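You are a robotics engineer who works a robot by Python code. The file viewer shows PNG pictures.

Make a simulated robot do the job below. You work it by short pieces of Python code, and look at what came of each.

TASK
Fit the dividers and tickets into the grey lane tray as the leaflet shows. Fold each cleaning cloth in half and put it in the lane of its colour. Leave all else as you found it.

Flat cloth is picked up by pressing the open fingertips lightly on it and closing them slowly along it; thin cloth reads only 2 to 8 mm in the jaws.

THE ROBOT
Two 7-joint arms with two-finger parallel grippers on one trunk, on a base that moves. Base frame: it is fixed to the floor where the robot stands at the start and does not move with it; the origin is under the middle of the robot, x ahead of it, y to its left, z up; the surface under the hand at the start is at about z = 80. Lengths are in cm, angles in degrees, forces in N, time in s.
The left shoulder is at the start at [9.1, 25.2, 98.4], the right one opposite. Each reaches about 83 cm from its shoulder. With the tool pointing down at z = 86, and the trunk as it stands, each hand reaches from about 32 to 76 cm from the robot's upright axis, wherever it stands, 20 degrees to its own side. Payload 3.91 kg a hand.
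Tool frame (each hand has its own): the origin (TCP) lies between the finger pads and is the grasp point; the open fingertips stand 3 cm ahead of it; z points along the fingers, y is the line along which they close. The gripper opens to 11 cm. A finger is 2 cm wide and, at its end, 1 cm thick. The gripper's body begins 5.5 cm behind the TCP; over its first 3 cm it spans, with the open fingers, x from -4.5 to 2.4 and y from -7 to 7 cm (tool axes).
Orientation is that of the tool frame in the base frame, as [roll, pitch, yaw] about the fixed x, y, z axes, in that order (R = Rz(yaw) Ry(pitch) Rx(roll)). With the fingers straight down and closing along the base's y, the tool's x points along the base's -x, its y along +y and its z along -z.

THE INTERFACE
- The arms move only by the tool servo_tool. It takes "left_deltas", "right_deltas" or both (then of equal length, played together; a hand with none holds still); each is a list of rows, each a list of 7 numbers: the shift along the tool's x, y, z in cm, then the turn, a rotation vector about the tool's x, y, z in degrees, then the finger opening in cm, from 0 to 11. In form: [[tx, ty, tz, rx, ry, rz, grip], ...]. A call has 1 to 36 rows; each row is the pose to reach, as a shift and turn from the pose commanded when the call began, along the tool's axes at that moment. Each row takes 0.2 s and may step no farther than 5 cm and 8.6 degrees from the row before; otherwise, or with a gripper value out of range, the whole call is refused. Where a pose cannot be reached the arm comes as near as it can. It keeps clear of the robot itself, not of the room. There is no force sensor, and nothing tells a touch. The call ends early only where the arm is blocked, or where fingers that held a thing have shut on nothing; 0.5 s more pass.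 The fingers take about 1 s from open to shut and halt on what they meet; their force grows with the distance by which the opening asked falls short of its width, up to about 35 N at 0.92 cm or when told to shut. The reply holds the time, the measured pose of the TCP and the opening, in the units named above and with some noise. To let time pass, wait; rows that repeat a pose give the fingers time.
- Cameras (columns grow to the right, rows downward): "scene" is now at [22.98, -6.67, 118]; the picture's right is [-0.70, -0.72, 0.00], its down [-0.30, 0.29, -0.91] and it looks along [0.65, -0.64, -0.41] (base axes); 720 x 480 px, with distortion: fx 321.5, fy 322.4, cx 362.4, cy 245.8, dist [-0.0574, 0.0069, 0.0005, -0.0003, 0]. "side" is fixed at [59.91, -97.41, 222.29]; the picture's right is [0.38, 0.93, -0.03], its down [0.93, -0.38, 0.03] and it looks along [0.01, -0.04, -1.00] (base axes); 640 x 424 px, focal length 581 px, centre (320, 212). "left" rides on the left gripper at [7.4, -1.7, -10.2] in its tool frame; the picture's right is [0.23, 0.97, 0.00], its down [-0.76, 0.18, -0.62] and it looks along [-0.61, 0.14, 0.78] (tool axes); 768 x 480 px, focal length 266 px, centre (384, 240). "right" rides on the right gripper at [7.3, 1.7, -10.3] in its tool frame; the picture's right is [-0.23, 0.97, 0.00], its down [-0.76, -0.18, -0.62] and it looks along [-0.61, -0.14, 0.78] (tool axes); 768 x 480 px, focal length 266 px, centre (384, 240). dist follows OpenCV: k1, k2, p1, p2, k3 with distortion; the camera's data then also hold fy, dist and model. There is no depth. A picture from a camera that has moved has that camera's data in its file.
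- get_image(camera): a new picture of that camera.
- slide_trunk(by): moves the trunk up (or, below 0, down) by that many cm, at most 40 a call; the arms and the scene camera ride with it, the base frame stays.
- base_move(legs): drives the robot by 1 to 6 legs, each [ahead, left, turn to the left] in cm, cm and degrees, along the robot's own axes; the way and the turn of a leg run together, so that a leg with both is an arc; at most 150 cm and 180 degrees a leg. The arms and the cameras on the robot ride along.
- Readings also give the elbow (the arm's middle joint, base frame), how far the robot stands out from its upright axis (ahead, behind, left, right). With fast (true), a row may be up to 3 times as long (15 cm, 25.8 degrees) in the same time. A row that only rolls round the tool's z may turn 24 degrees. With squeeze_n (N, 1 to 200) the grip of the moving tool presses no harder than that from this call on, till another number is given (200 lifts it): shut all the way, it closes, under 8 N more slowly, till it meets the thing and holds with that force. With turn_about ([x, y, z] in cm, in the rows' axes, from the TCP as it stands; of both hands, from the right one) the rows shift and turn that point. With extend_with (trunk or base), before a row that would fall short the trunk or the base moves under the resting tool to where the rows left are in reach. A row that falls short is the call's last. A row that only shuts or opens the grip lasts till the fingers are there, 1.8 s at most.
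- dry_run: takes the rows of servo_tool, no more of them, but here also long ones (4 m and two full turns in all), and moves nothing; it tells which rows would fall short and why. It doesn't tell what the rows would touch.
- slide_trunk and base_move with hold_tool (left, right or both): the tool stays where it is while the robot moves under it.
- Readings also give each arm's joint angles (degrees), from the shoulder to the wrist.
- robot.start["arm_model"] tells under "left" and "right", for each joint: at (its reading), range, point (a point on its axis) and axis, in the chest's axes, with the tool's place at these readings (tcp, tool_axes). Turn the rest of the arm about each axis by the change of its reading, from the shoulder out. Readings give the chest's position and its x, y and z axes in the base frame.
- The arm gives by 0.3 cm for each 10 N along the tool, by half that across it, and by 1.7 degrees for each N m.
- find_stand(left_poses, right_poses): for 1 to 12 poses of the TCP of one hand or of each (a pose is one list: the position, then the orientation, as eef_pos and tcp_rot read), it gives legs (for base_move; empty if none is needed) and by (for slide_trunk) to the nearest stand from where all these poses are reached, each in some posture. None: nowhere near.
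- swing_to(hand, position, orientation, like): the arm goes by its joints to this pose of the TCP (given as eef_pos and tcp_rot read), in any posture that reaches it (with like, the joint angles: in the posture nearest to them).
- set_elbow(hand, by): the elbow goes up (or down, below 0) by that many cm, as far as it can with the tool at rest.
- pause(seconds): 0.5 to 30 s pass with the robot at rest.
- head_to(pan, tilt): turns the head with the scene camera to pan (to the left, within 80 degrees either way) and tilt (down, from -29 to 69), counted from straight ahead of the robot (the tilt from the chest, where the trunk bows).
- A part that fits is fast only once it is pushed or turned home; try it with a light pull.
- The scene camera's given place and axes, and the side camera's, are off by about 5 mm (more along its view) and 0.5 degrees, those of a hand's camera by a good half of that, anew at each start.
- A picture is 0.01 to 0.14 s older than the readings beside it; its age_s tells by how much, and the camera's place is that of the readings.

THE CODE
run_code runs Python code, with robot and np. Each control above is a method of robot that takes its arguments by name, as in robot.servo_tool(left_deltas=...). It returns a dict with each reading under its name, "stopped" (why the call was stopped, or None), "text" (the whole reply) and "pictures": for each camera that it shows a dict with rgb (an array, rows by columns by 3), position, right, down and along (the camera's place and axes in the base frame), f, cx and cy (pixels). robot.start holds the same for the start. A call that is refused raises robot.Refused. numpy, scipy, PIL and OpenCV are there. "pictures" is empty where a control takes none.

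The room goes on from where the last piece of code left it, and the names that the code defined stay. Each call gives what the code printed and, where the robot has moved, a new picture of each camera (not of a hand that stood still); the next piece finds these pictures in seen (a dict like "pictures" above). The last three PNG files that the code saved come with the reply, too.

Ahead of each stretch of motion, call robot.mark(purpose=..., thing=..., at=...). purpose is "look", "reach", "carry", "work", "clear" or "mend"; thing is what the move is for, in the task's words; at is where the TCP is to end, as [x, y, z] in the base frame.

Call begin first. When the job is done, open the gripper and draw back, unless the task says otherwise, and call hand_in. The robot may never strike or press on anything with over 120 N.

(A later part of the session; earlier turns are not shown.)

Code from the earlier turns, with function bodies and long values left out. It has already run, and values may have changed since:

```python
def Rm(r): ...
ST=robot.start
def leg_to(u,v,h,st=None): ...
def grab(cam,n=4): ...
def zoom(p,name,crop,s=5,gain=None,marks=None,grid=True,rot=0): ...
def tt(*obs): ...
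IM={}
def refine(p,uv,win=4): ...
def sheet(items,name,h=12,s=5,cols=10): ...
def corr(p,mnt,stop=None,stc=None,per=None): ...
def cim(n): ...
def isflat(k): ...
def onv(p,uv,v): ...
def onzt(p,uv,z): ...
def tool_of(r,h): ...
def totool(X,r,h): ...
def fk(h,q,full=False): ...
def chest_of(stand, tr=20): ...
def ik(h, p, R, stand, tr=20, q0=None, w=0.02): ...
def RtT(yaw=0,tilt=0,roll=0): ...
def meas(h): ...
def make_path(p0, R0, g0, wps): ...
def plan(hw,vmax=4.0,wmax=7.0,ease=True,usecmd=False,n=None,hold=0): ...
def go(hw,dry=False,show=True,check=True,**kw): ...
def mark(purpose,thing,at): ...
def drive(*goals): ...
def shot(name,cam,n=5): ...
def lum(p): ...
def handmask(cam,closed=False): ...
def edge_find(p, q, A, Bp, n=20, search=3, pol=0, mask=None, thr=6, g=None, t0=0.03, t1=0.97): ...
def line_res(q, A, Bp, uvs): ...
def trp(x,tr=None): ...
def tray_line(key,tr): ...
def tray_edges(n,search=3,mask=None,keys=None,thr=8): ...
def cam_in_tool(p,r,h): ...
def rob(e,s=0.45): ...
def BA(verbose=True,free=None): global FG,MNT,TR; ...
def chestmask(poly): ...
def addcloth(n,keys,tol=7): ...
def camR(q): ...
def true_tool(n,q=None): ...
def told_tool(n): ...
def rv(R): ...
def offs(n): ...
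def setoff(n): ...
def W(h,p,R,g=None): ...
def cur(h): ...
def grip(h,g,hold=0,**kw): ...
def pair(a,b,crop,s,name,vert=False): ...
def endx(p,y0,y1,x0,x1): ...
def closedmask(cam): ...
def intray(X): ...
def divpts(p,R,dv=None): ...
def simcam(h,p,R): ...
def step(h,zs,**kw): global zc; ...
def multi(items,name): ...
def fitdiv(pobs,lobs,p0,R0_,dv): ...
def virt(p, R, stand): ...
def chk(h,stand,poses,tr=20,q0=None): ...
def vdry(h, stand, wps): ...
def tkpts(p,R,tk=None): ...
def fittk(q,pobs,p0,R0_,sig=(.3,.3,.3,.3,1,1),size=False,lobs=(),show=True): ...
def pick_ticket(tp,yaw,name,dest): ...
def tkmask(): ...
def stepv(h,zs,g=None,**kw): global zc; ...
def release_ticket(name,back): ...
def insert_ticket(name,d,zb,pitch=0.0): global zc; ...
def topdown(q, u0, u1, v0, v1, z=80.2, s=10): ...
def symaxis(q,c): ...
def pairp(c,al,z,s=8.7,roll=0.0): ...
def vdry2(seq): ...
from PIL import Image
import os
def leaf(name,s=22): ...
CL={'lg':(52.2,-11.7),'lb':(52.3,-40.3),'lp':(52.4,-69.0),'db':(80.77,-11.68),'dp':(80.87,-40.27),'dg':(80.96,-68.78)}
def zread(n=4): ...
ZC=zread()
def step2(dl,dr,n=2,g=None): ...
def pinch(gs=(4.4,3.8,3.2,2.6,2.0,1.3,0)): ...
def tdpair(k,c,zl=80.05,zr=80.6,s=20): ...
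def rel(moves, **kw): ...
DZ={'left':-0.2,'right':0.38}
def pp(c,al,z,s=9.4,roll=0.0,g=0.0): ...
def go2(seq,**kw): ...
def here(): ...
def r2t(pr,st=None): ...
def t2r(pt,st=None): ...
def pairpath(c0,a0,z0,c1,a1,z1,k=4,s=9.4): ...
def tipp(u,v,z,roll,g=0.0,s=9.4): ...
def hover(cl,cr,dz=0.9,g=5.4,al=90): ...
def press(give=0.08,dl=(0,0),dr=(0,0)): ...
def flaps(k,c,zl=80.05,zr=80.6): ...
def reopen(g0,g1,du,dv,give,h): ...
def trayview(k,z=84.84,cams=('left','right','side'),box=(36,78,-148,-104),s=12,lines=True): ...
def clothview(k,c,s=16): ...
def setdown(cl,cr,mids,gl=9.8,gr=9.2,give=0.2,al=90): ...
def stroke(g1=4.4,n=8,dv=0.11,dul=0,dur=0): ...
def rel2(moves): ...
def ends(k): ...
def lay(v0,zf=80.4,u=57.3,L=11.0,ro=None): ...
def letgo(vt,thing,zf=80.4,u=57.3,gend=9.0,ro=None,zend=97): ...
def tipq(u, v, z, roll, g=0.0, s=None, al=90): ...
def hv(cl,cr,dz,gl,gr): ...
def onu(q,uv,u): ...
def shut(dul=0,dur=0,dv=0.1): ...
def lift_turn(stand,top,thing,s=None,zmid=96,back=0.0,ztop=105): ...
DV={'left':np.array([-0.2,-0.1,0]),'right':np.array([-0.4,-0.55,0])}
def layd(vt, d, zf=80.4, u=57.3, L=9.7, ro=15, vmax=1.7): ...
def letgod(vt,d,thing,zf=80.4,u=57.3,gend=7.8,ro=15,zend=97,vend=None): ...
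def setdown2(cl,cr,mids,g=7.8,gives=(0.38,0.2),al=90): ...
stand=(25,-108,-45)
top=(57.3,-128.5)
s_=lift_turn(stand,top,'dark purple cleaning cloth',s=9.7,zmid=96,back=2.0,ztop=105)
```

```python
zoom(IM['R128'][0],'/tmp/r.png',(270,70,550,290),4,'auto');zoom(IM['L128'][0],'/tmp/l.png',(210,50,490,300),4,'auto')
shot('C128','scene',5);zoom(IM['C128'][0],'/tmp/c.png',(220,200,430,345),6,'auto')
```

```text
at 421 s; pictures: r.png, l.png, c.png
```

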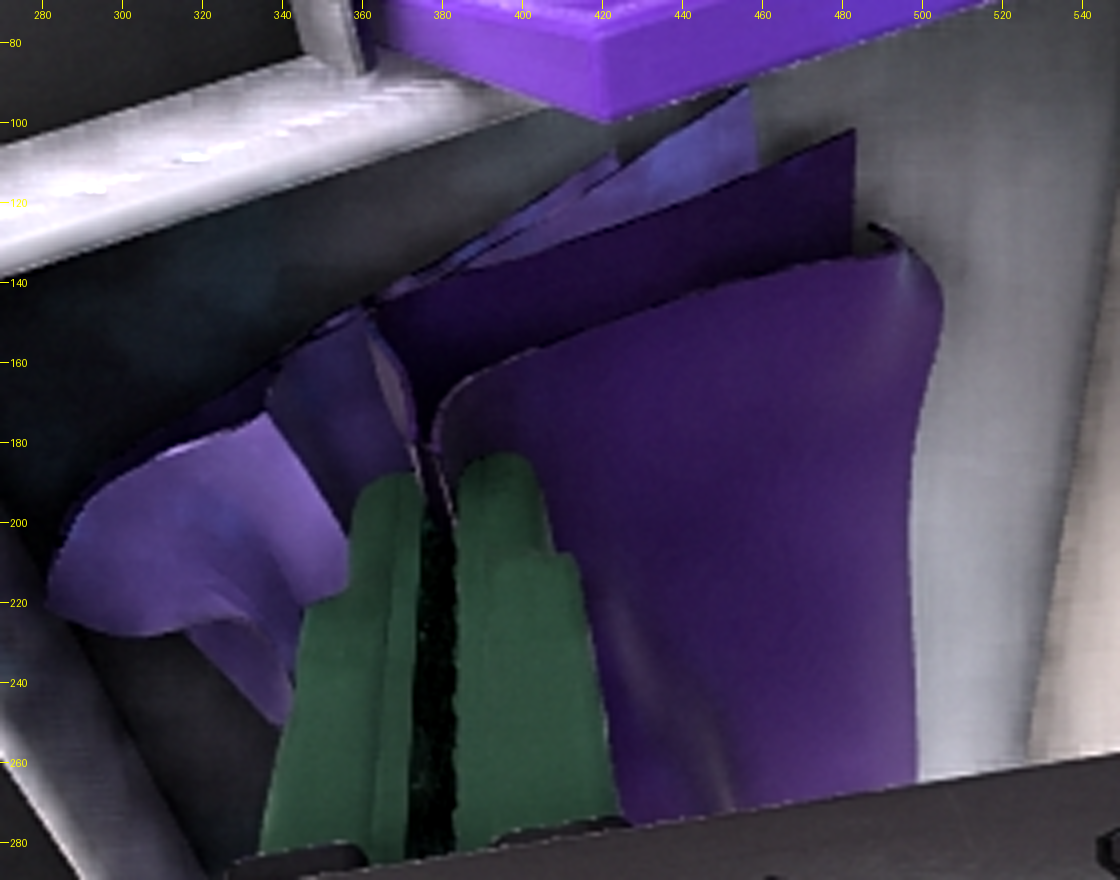

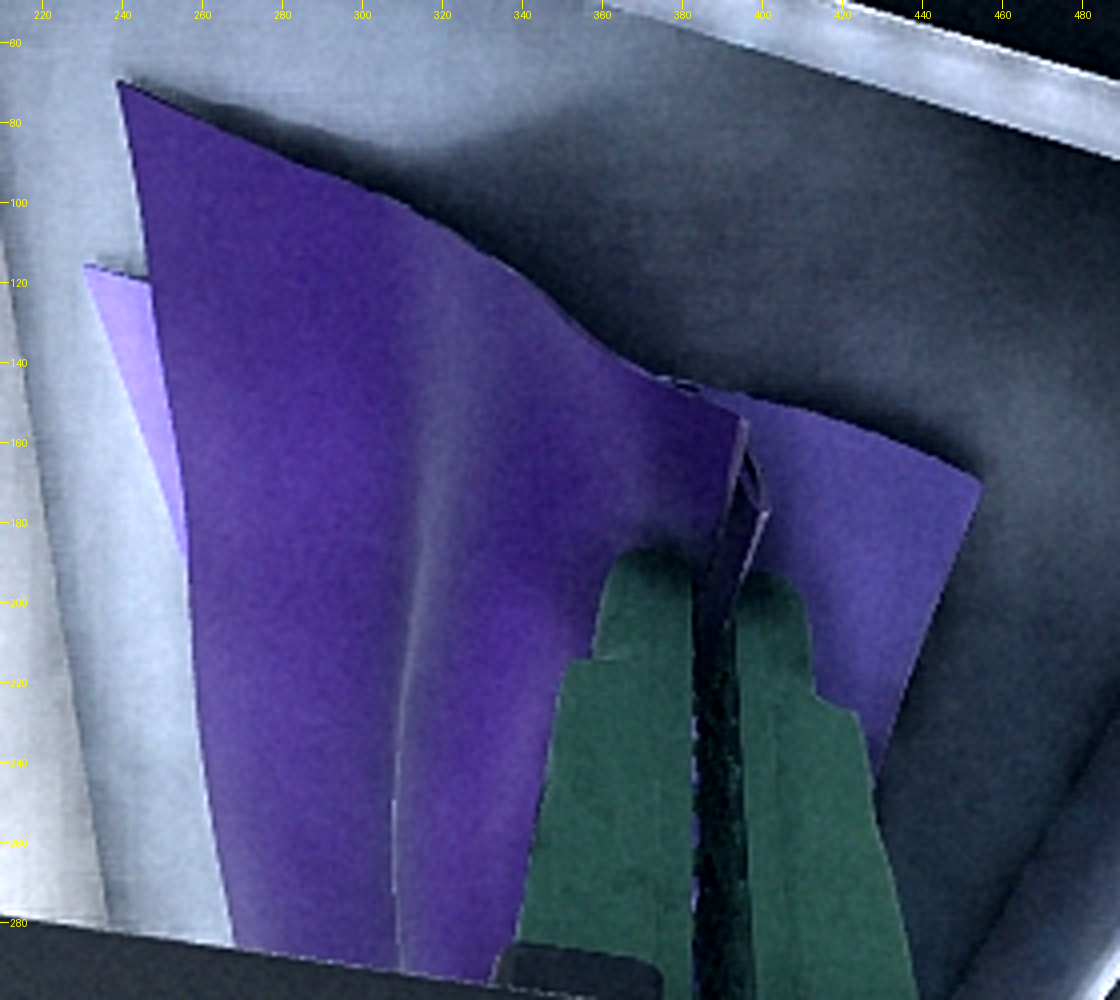

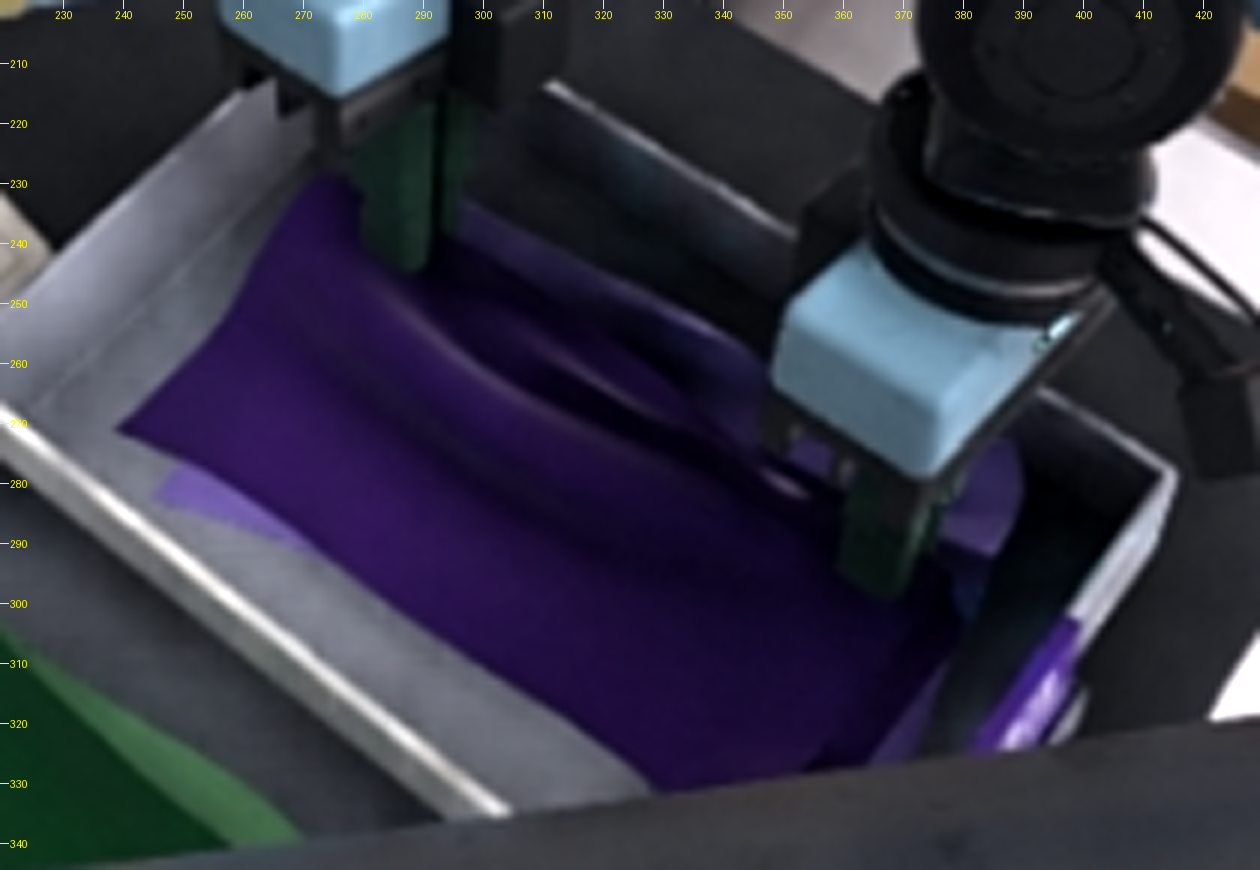

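```python
letgod(-138.0,-1,'dark purple cleaning cloth',zf=81.1,u=57.2,ro=18)
trayview(129,z=81.2,box=(36,78,-150,-106))
zoom(IM['R129'][0],'/tmp/r.png',(270,50,500,290),4,'auto');zoom(IM['L129'][0],'/tmp/l.png',(270,50,500,300),4,'auto')
```

```text
t 424.1 stopped None base uvh [  24.78 -108.08  -45.8 ] chest [  27.   -109.94  119.29] out [54.0, 28.0, 46.0, 38.0] trunk [-44.4, 7.0]
  left [  66.38 -134.09   99.56] z [ 0.  0. -1.] y [-0. -1. -0.] w 7.79 q [109.4, 30.5, -87.4, 101.8, 88.5, -92.1, -63.0] elb [  77.68 -105.46  117.61]
  right [  47.43 -134.42  100.09] z [ 0.  0. -1.] y [0. 1. 0.] w 7.83 q [129.6, 16.6, -106.3, 119.2, 100.4, -72.2, 52.8] elb [  27.25 -156.02  127.91]
   left 9 rows; err [ 0.03 -0.09  0.04] [ 0.2 -0.1 -0.2]
   right 9 rows; err [ 0.08  0.03 -0.01] [ 0.1 -0.  -0.2]
at 424 s; pictures: scene, right, left, side, td.png, r.png, l.png
```

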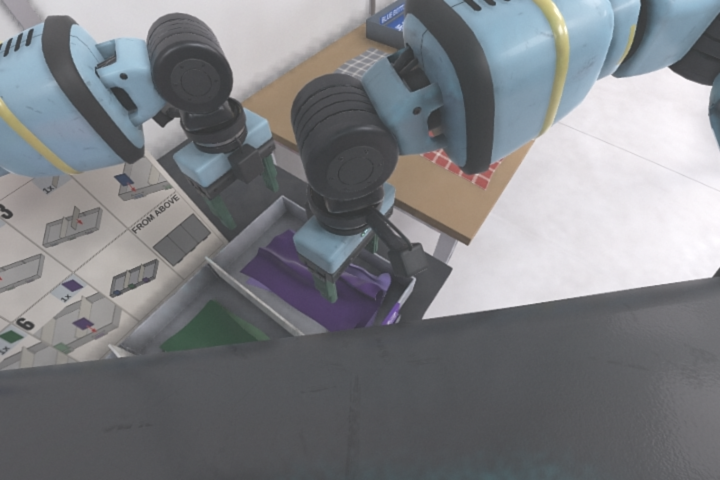

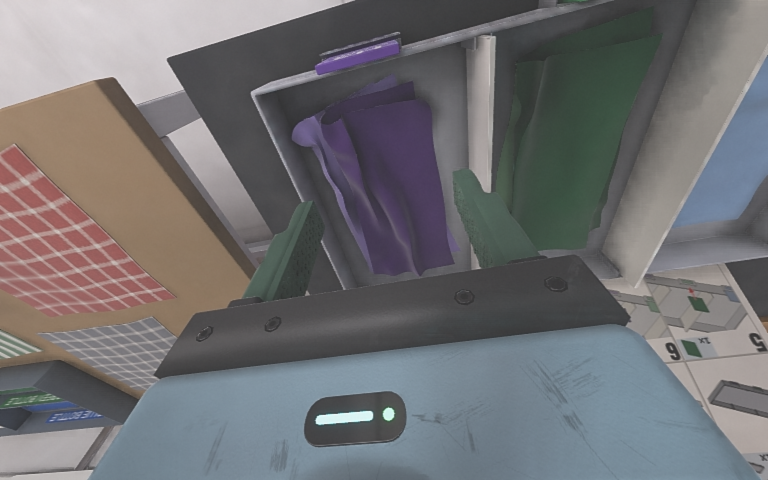

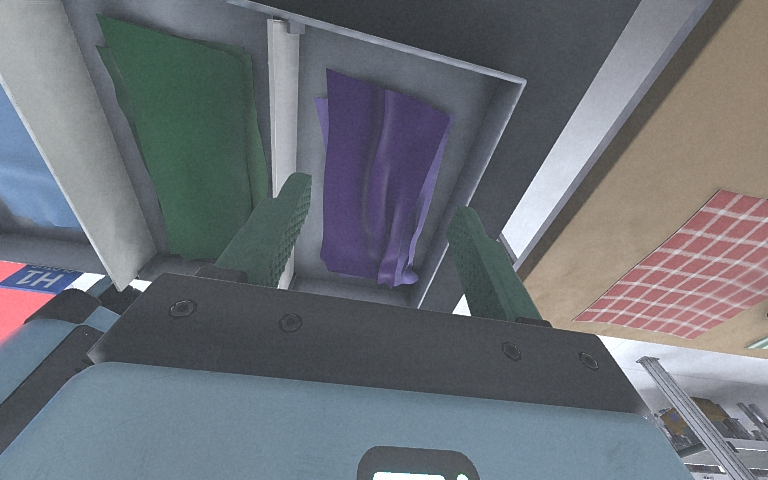

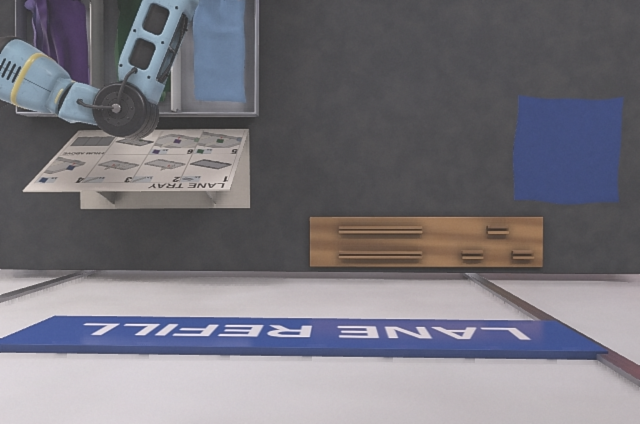

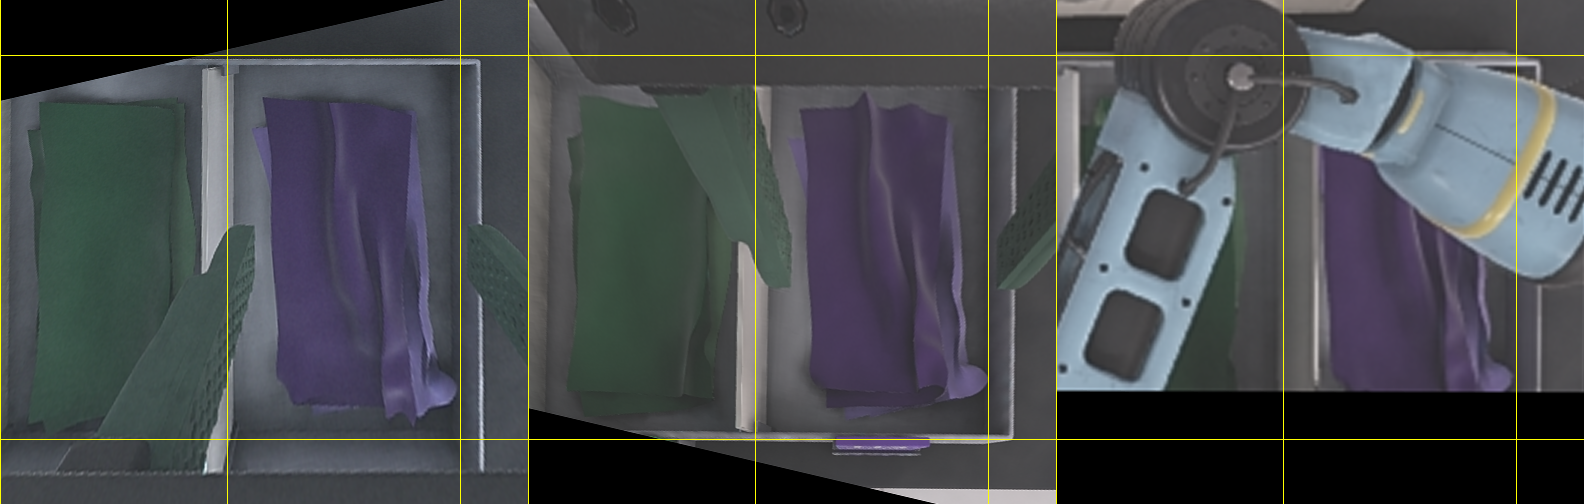

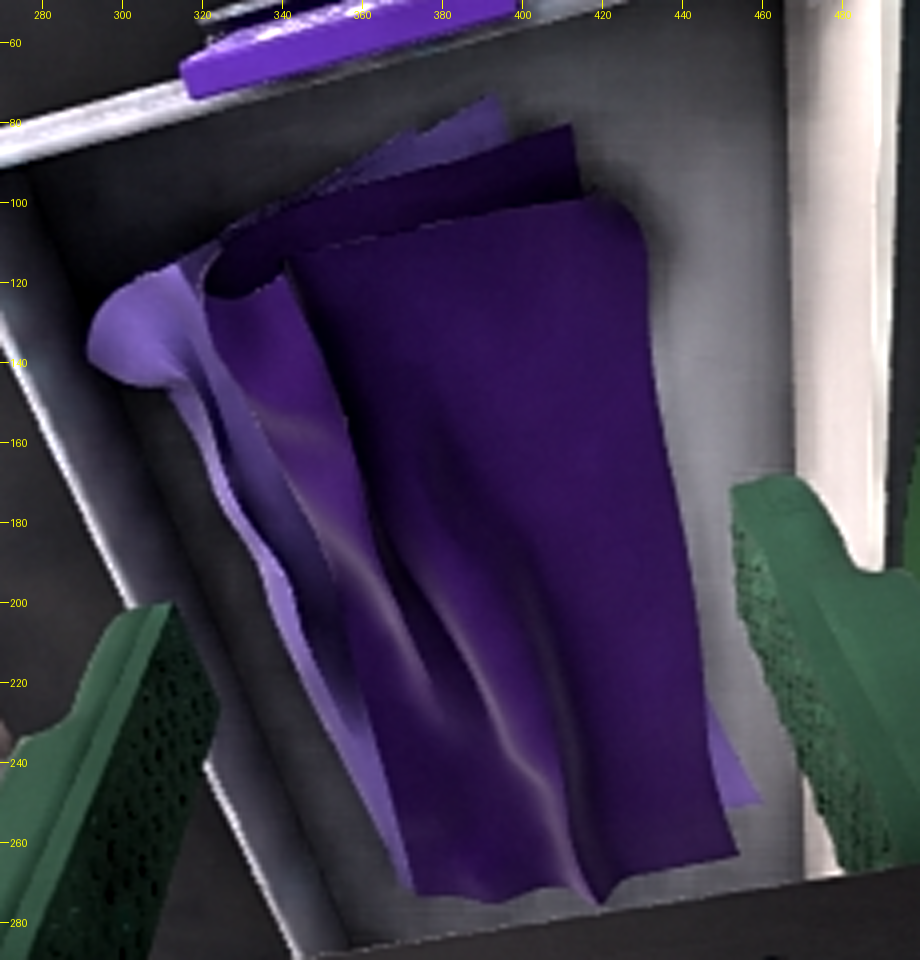

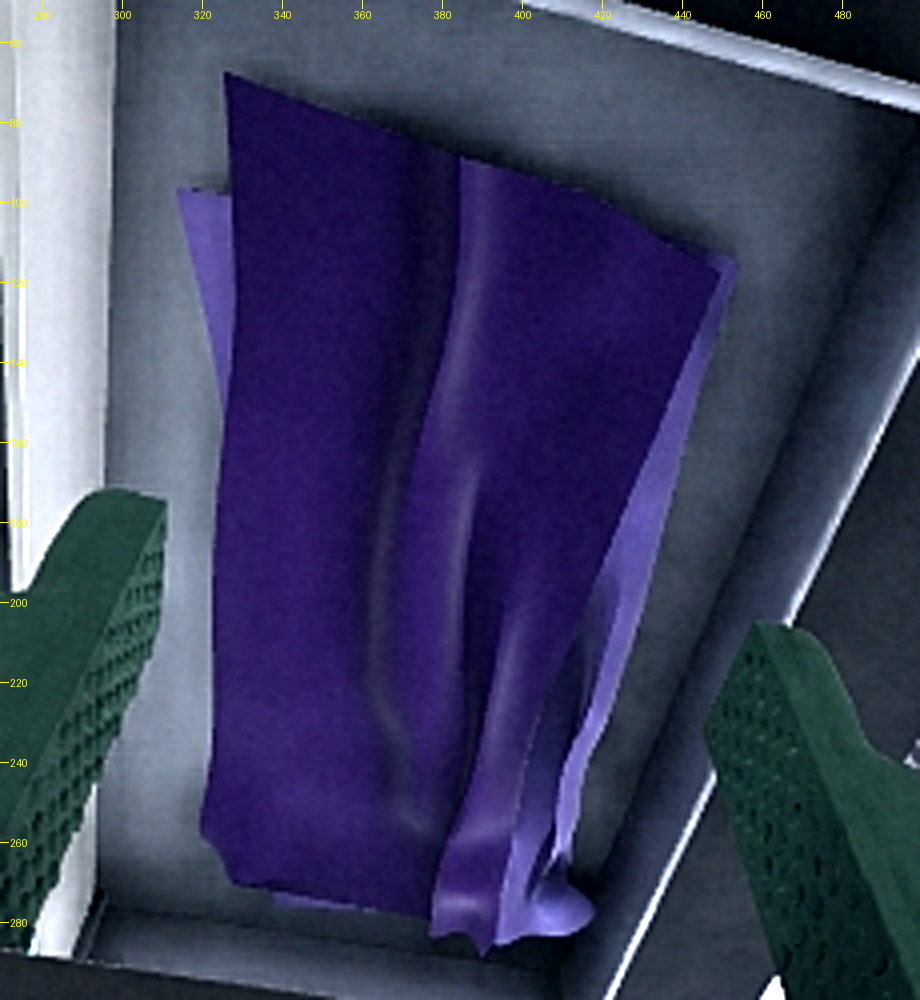

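```python
def tri2(a,pa,b,pb):
    qa,qb=cim(a),cim(b);A=np.zeros((3,3));bb=np.zeros(3);rays=[]
    for q,p,off in ((qa,pa,np.r_[DV['left'][:2],DZ['left']]),(qb,pb,np.r_[DV['right'][:2],DZ['right']])):
        X0=onzt(q,np.array(p,float),80.0);X1=onzt(q,np.array(p,float),90.0);X0=np.ravel(X0)-off;X1=np.ravel(X1)-off
        d=(X1-X0)/np.linalg.norm(X1-X0);M=np.eye(3)-np.outer(d,d);A+=M;bb+=M@X0;rays.append((X0,M))
    X=np.linalg.solve(A,bb);return X.round(2),round(float(np.linalg.norm(rays[0][1]@(X-rays[0][0]))*2),2)
for nm,pl,pr in (('dp far top corner',(325.5,67),(453.5,263)),('lp far corner',(313.5,96),(459.5,250)),('dp far ridge',(385,88),(419,275)),('dp far crease',(449,117),(373,272)),('dp near crest',(378,283),(341,115)),('dp near loop',(391,287),(325,122)),('lp curl',(417,277),(292,135))):
    print(nm,tri2('L129',pl,'R129',pr))
shot('C129','scene',5);zoom(IM['C129'][0],'/tmp/c.png',(220,200,430,345),6,'auto')
```

```text
dp far top corner (array([  70.23, -127.92,   80.05]), 0.47)
lp far corner (array([  67.57, -126.95,   80.23]), 0.35)
dp far ridge (array([  70.  , -133.56,   81.58]), 0.26)
dp far crease (array([  68.76, -140.55,   80.52]), 0.31)
dp near crest (array([  45.34, -137.87,   82.65]), 0.33)
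dp near loop (array([  45.51, -139.64,   83.13]), 0.64)
lp curl (array([  46.33, -143.81,   81.11]), 0.11)
at 424 s; pictures: c.png
```

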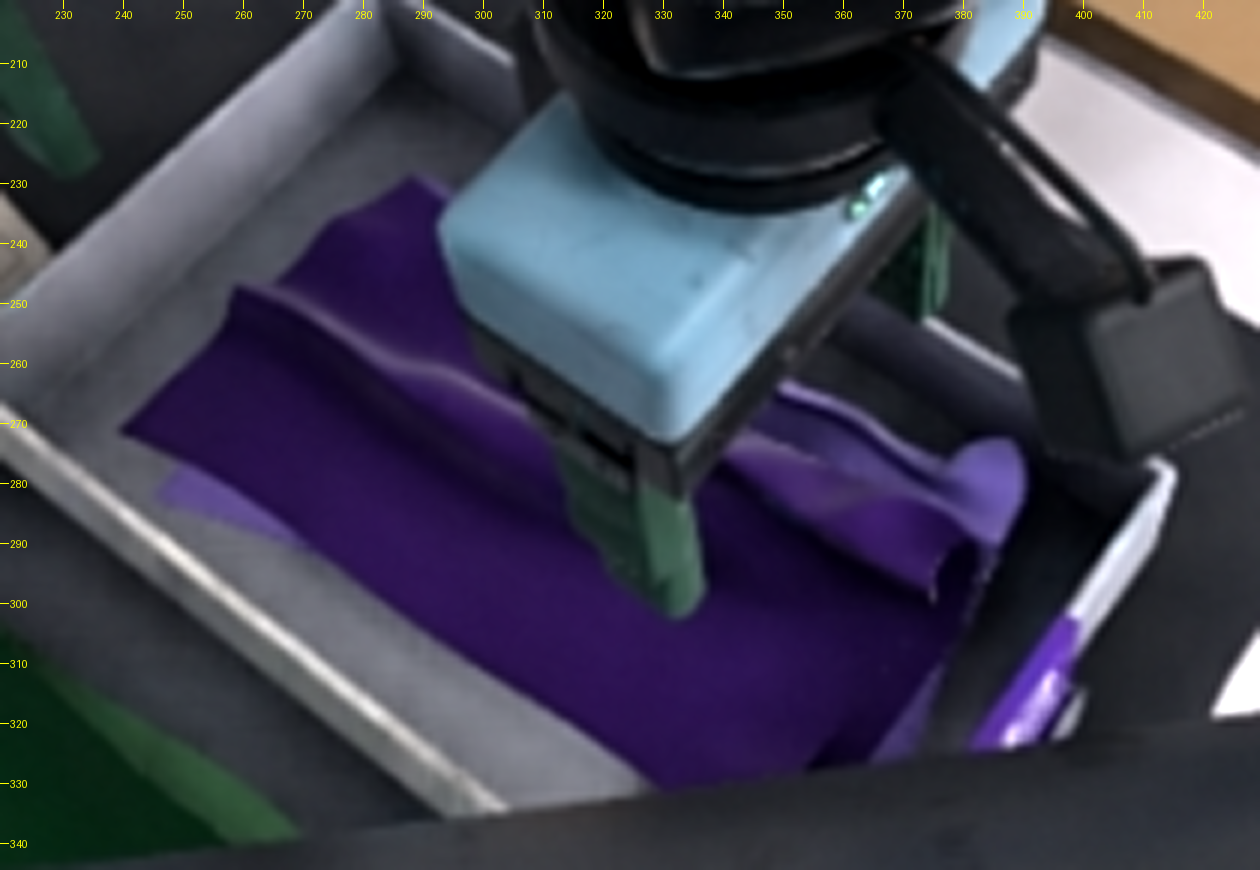

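```python
for st in ((29,-37,22),(29,-36,30),(30,-37,15),(30,-36.5,25)):
    print(st, 'leg dist',round(np.hypot(42-st[0],3-st[1]),1))
    chk('left',st,{'L':(np.array([80.8,-2.0,82.8]),RtT(-90))},q0=np.array([96.0,22.1,-96.1,81.0,77.4,-76.3,-28.5]))
    chk('right',st,{'R':(np.array([80.8,-21.5,83.5]),RtT(90))},q0=np.array([105.8,20.4,-110.0,82.3,87.4,-67.6,-26.9]))
print([ (j['range']) for j in robot.start['arm_model']['left']['joints']] if 'joints' in robot.start['arm_model']['left'] else robot.start['arm_model']['left'])
```

```text
(29, -37, 22) leg dist 42.1
    L [ 97.  14. -94.  54.  82. -76. -71.] 0.0 0.0 elb [ 52.   5. 110.] wrist(robot) [ 61.  13. 102.] elb(robot) [ 37.  30. 110.]
    R [ 105.   11. -108.   72.   89.  -69.   -6.] 0.0 0.0 elb [ 75. -50. 113.] wrist(robot) [ 54.  -5. 102.] elb(robot) [ 38. -29. 113.]
(29, -36, 30) leg dist 41.1
    L [ 96.  -4. -92.  33.  82. -76. -82.] 0.0 0.0 elb [ 51.  -1. 109.] wrist(robot) [ 62.   4. 102.] elb(robot) [ 37.  20. 109.]
    R [ 106.   25. -110.   85.   87.  -67.    2.] 0.0 0.0 elb [ 79. -50. 114.] wrist(robot) [ 52. -13. 102.] elb(robot) [ 36. -37. 114.]
(30, -37, 15) leg dist 41.8
    L [ 97.  29. -95.  70.  82. -75. -62.] 0.0 0.0 elb [ 53.   9. 110.] wrist(robot) [ 58.  21. 102.] elb(robot) [ 35.  39. 110.]
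    R [ 103.    1. -107.   64.   90.  -71.  -11.] 0.0 0.0 elb [ 72. -49. 113.] wrist(robot) [ 53.   2. 102.] elb(robot) [ 38. -23. 113.]
(30, -36.5, 25) leg dist 41.3
    L [ 97.  10. -94.  52.  82. -76. -71.] 0.0 0.0 elb [ 52.   5. 110.] wrist(robot) [ 61.  10. 102.] elb(robot) [ 37.  28. 110.]
    R [ 105.   17. -109.   80.   88.  -68.   -1.] 0.0 0.0 elb [ 77. -50. 114.] wrist(robot) [ 52.  -8. 102.] elb(robot) [ 37. -32. 114.]
{'at': [152.16, 10.47, -91.25, 83.53, 115.04, -95.86, 74.1], 'range': [[-66.0, 170.0], [-23.0, 147.0], [-147.0, 147.0], [2.0, 144.0], [-164.0, 164.0], [-115.0, 115.0], [-172.0, 172.0]], 'point': [[2.0, 18.2, 0.0], [2.0, 25.2, 0.0], [6.58, 27.01, 8.68], [17.59, 28.3, 29.39], [20.45, 19.77, 34.36], [23.7, -0.2, 39.54], [26.95, -0.24, 35.11]], 'axis': [[0.0, -1.0, 0.0], [-0.8843, 0.0, 0.467], [-0.4592, -0.1818, -0.8695], [0.8822, 0.0214, -0.4704], [-0.1552, 0.9563, -0.2476], [-0.7762, -0.2731, -0.5683], [-0.5921, 0.0058, 0.8059]], 'slides': [False, False, False, False, False, False, False], 'tcp': [34.95, -0.31, 24.23], 'tool_axes': [[-0.8059, 0.0008, -0.5921], [0.0041, 1.0, -0.0042], [0.5921, -0.0058, -0.8059]]}
at 424 s; pictures: none, as the robot has not moved
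```

```python
mark('reach','dark blue cleaning cloth',[80.8,-11.7,83])
drive((24.5,-72,-14),(29.5,-36.8,19))
c=list(CL['db'])
clothview(130,c)
print(meas('left')[0],meas('right')[0])
```

```text
t 431.0 stopped None base uvh [ 29.71 -36.09  18.7 ] chest [ 32.49 -35.3  119.32] out [54.0, 28.0, 46.0, 38.0] trunk [-44.4, 7.0]
  left [71.   -9.88 99.55] z [-0.  0. -1.] y [ 0.9  -0.43 -0.01] w 7.79 q [109.4, 30.5, -87.4, 101.8, 88.6, -92.2, -63.0] elb [ 49.96  12.46 117.61]
  right [ 63.35 -27.2  100.11] z [-0.  0. -1.] y [-0.9   0.43  0.  ] w 7.83 q [129.6, 16.7, -106.3, 119.2, 100.4, -72.2, 52.7] elb [ 74.35 -54.72 127.91]
[71.   -9.88 99.55] [ 63.35 -27.2  100.11]
at 431 s; pictures: scene, right, left, side, td.png
```

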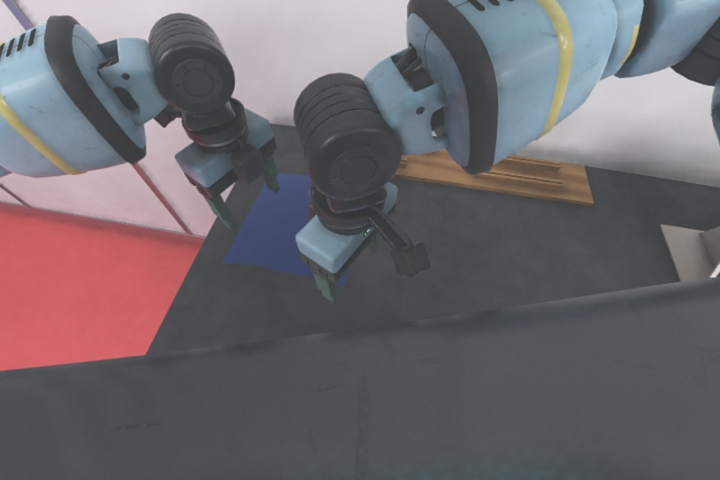

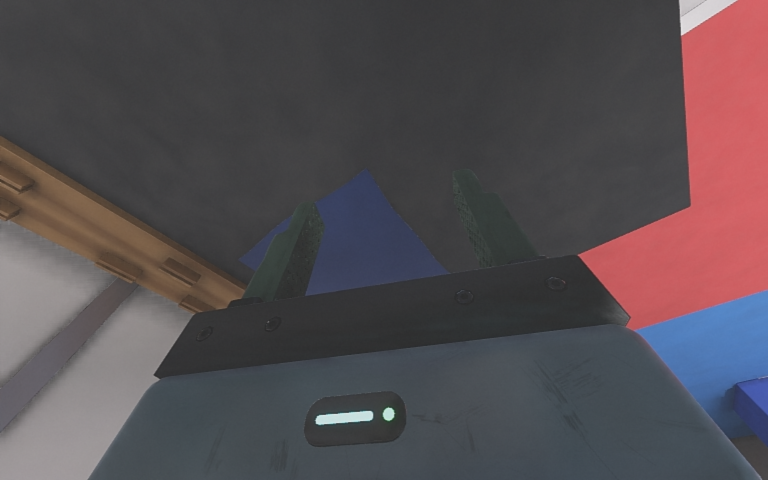

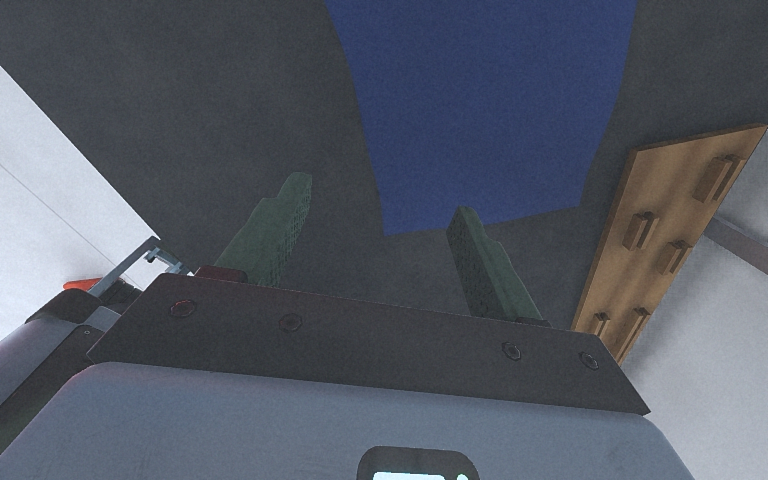

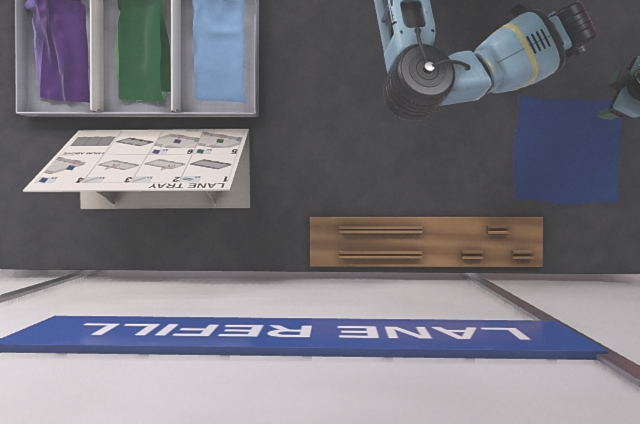

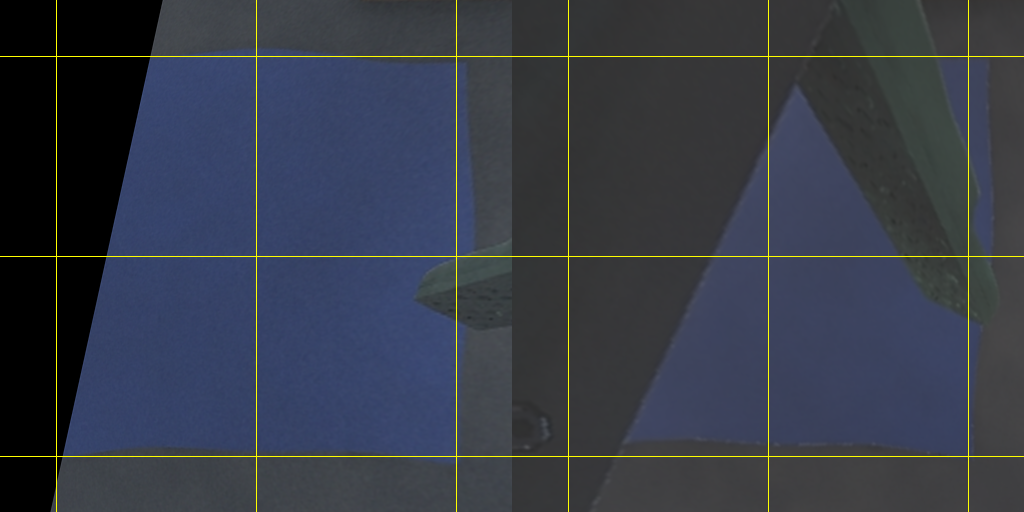

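```python
c=[80.8,-12.6]
ok=setdown2((80.85,-2.4),(80.9,-22.9),[pp((77.0,-14.2),83,93,s=10,g=7.8)],gives=(0.36,0.17))
if ok:
    fl=flaps(131,c)
    gl=meas('left')[0][2]-ZC['left'];gr=meas('right')[0][2]-ZC['right']
    if 0.25<gl<0.5 and 0.1<gr<0.35 and all(abs((fl[h][0]+fl[h][1])/2-meas(h)[0][0])<0.6 for h in fl):
        n=10
        rel({'left':[((-0.09*i,-0.08*i,0),7.8-0.36*i) for i in range(1,n+1)],'right':[((0,0,0),7.8-0.36*i) for i in range(1,n+1)]})
    tdpair(132,c);ends(132);flaps(132,c)
```

```text
14 every row is in reach
t 434.0 stopped None base uvh [ 29.71 -36.08  18.7 ] chest [ 32.38 -35.37 119.35] out [66.0, 28.0, 41.0, 35.0] trunk [-44.4, 7.0]
  left [80.86 -2.4  82.78] z [ 0.  0. -1.] y [ 1. -0.  0.] w 7.79 q [95.3, 19.8, -92.1, 61.7, 79.9, -76.3, -65.7] elb [ 52.68   7.21 109.5 ]
  right [ 80.89 -22.9   83.57] z [ 0. -0. -1.] y [-1.    0.01 -0.  ] w 7.83 q [107.3, 9.5, -113.5, 73.5, 93.0, -65.8, -6.4] elb [ 74.7  -50.35 115.  ]
left give 0.3
right give 0.24
left: far edge 93.17 near edge 68.72 len 24.45 | flaps far 8.42 near 8.24 w 7.79
right: far edge 93.38 near edge 68.38 len 25.00 | flaps far 8.57 near 8.60 w 7.83
left t 436.5 cmd 82.48 meas 82.79 give 0.31 [80.09 -3.05] w 4.18 None
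right t 436.5 cmd 83.33 meas 83.57 give 0.24 [ 80.86 -22.88] w 4.22 None
left: far edge 91.12 near edge 69.03 len 22.10 | flaps far 8.94 near 8.98 w 4.18
right: far edge 91.78 near edge 70.03 len 21.75 | flaps far 8.80 near 8.73 w 4.22
at 436 s; pictures: scene, right, left, side, td.png, a.png
```

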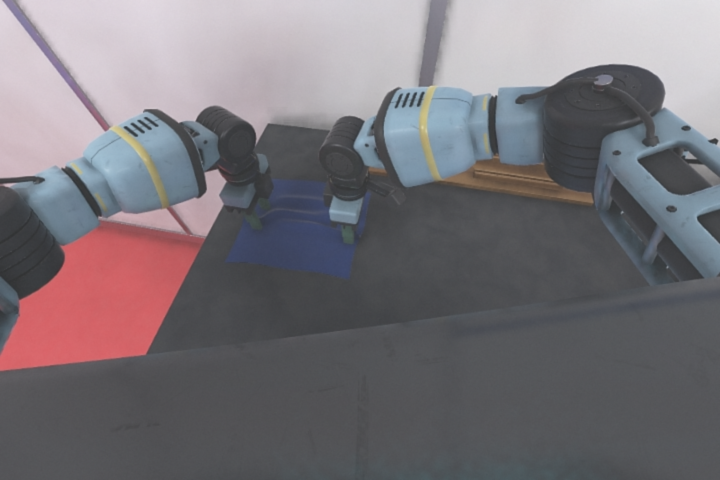

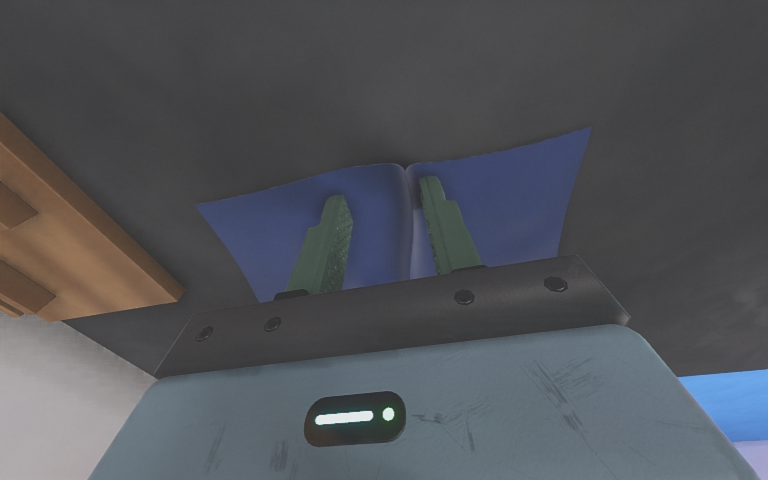

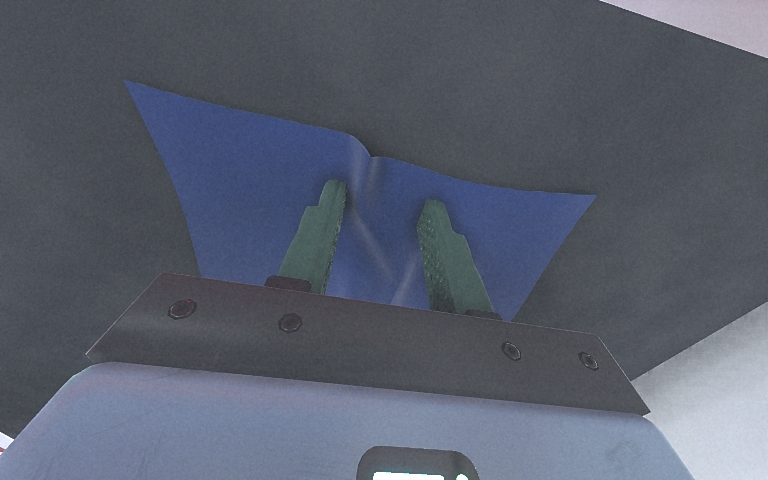

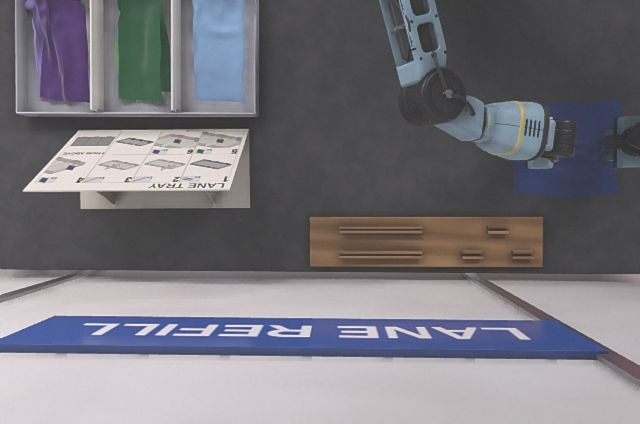

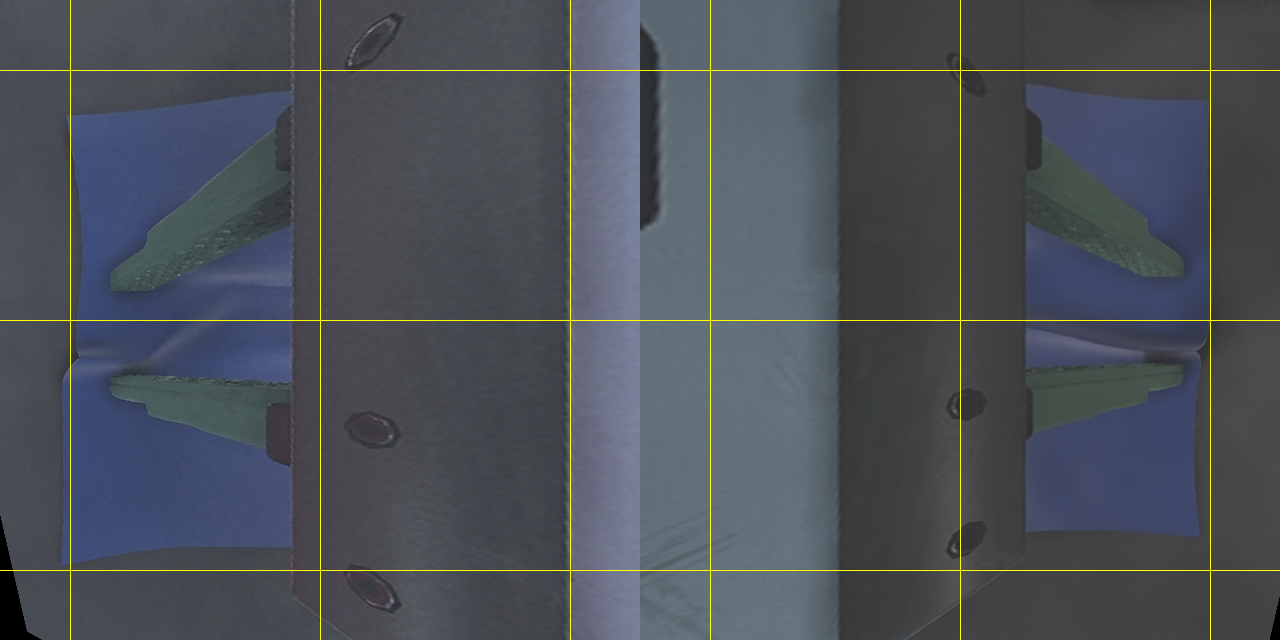

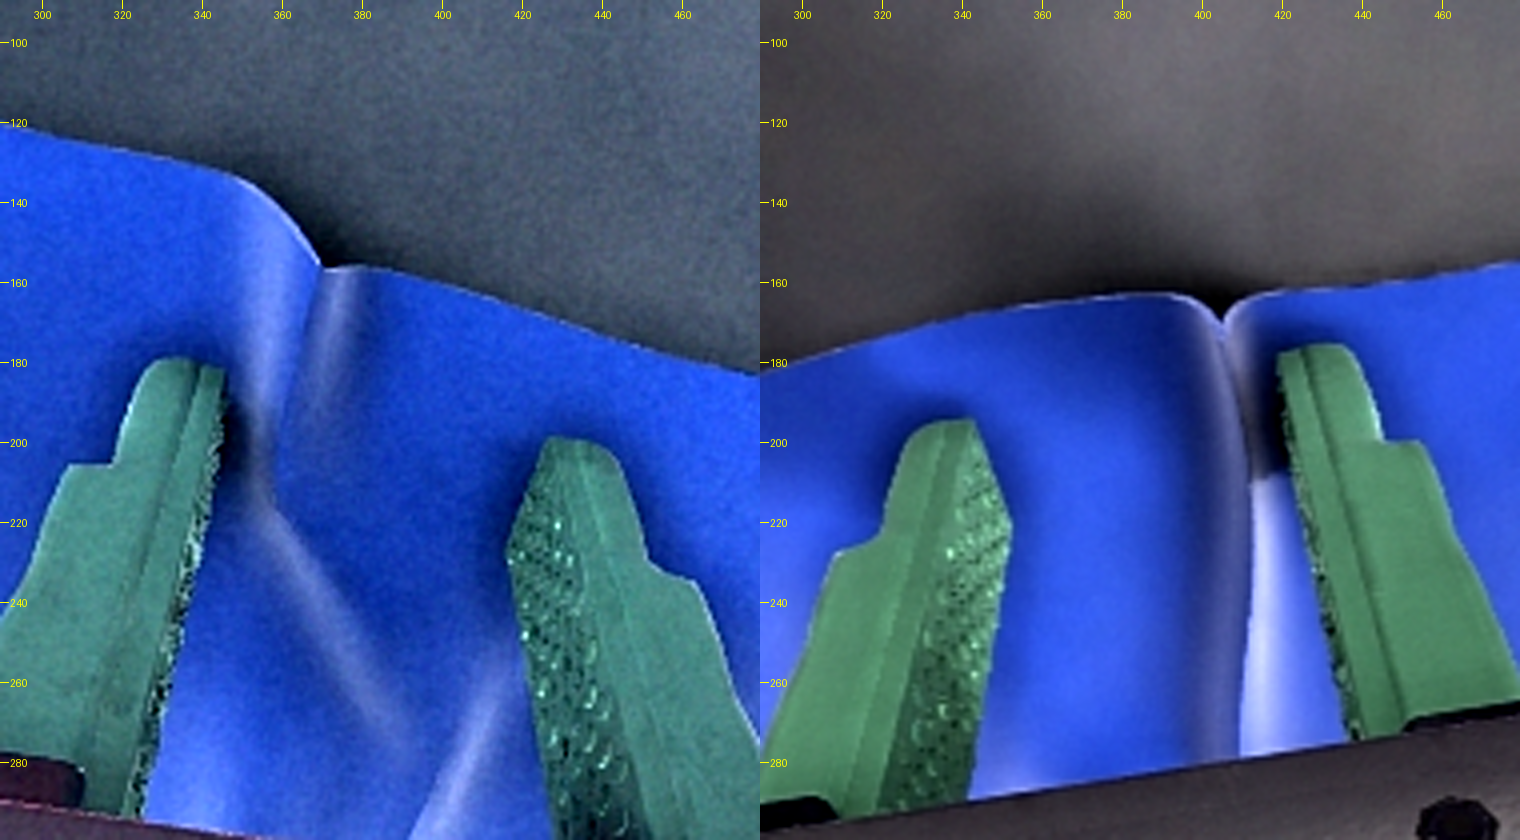

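```python
gs=list(np.linspace(4.2,1.3,8)[1:])+[0,0];fs=[min(1,(4.2-g)/3.8) for g in gs]
rel({'left':[((1.15*f,0,0),g) for f,g in zip(fs,gs)],'right':[((0.7*f,0,0),g) for f,g in zip(fs,gs)]})
tdpair(133,c);ends(133);flaps(133,c)
```

```text
left t 438.5 cmd 82.48 meas 82.79 give 0.31 [80.96 -3.27] w 0.94 None
right t 438.5 cmd 83.33 meas 83.60 give 0.27 [ 81.34 -22.86] w 0.4 None
left: far edge 90.42 near edge 71.53 len 18.90 | flaps far 8.99 near 8.97 w 0.94
right: far edge 90.83 near edge 71.88 len 18.95 | flaps far 9.29 near 9.26 w 0.4
at 438 s; pictures: scene, right, left, side, td.png, a.png
```

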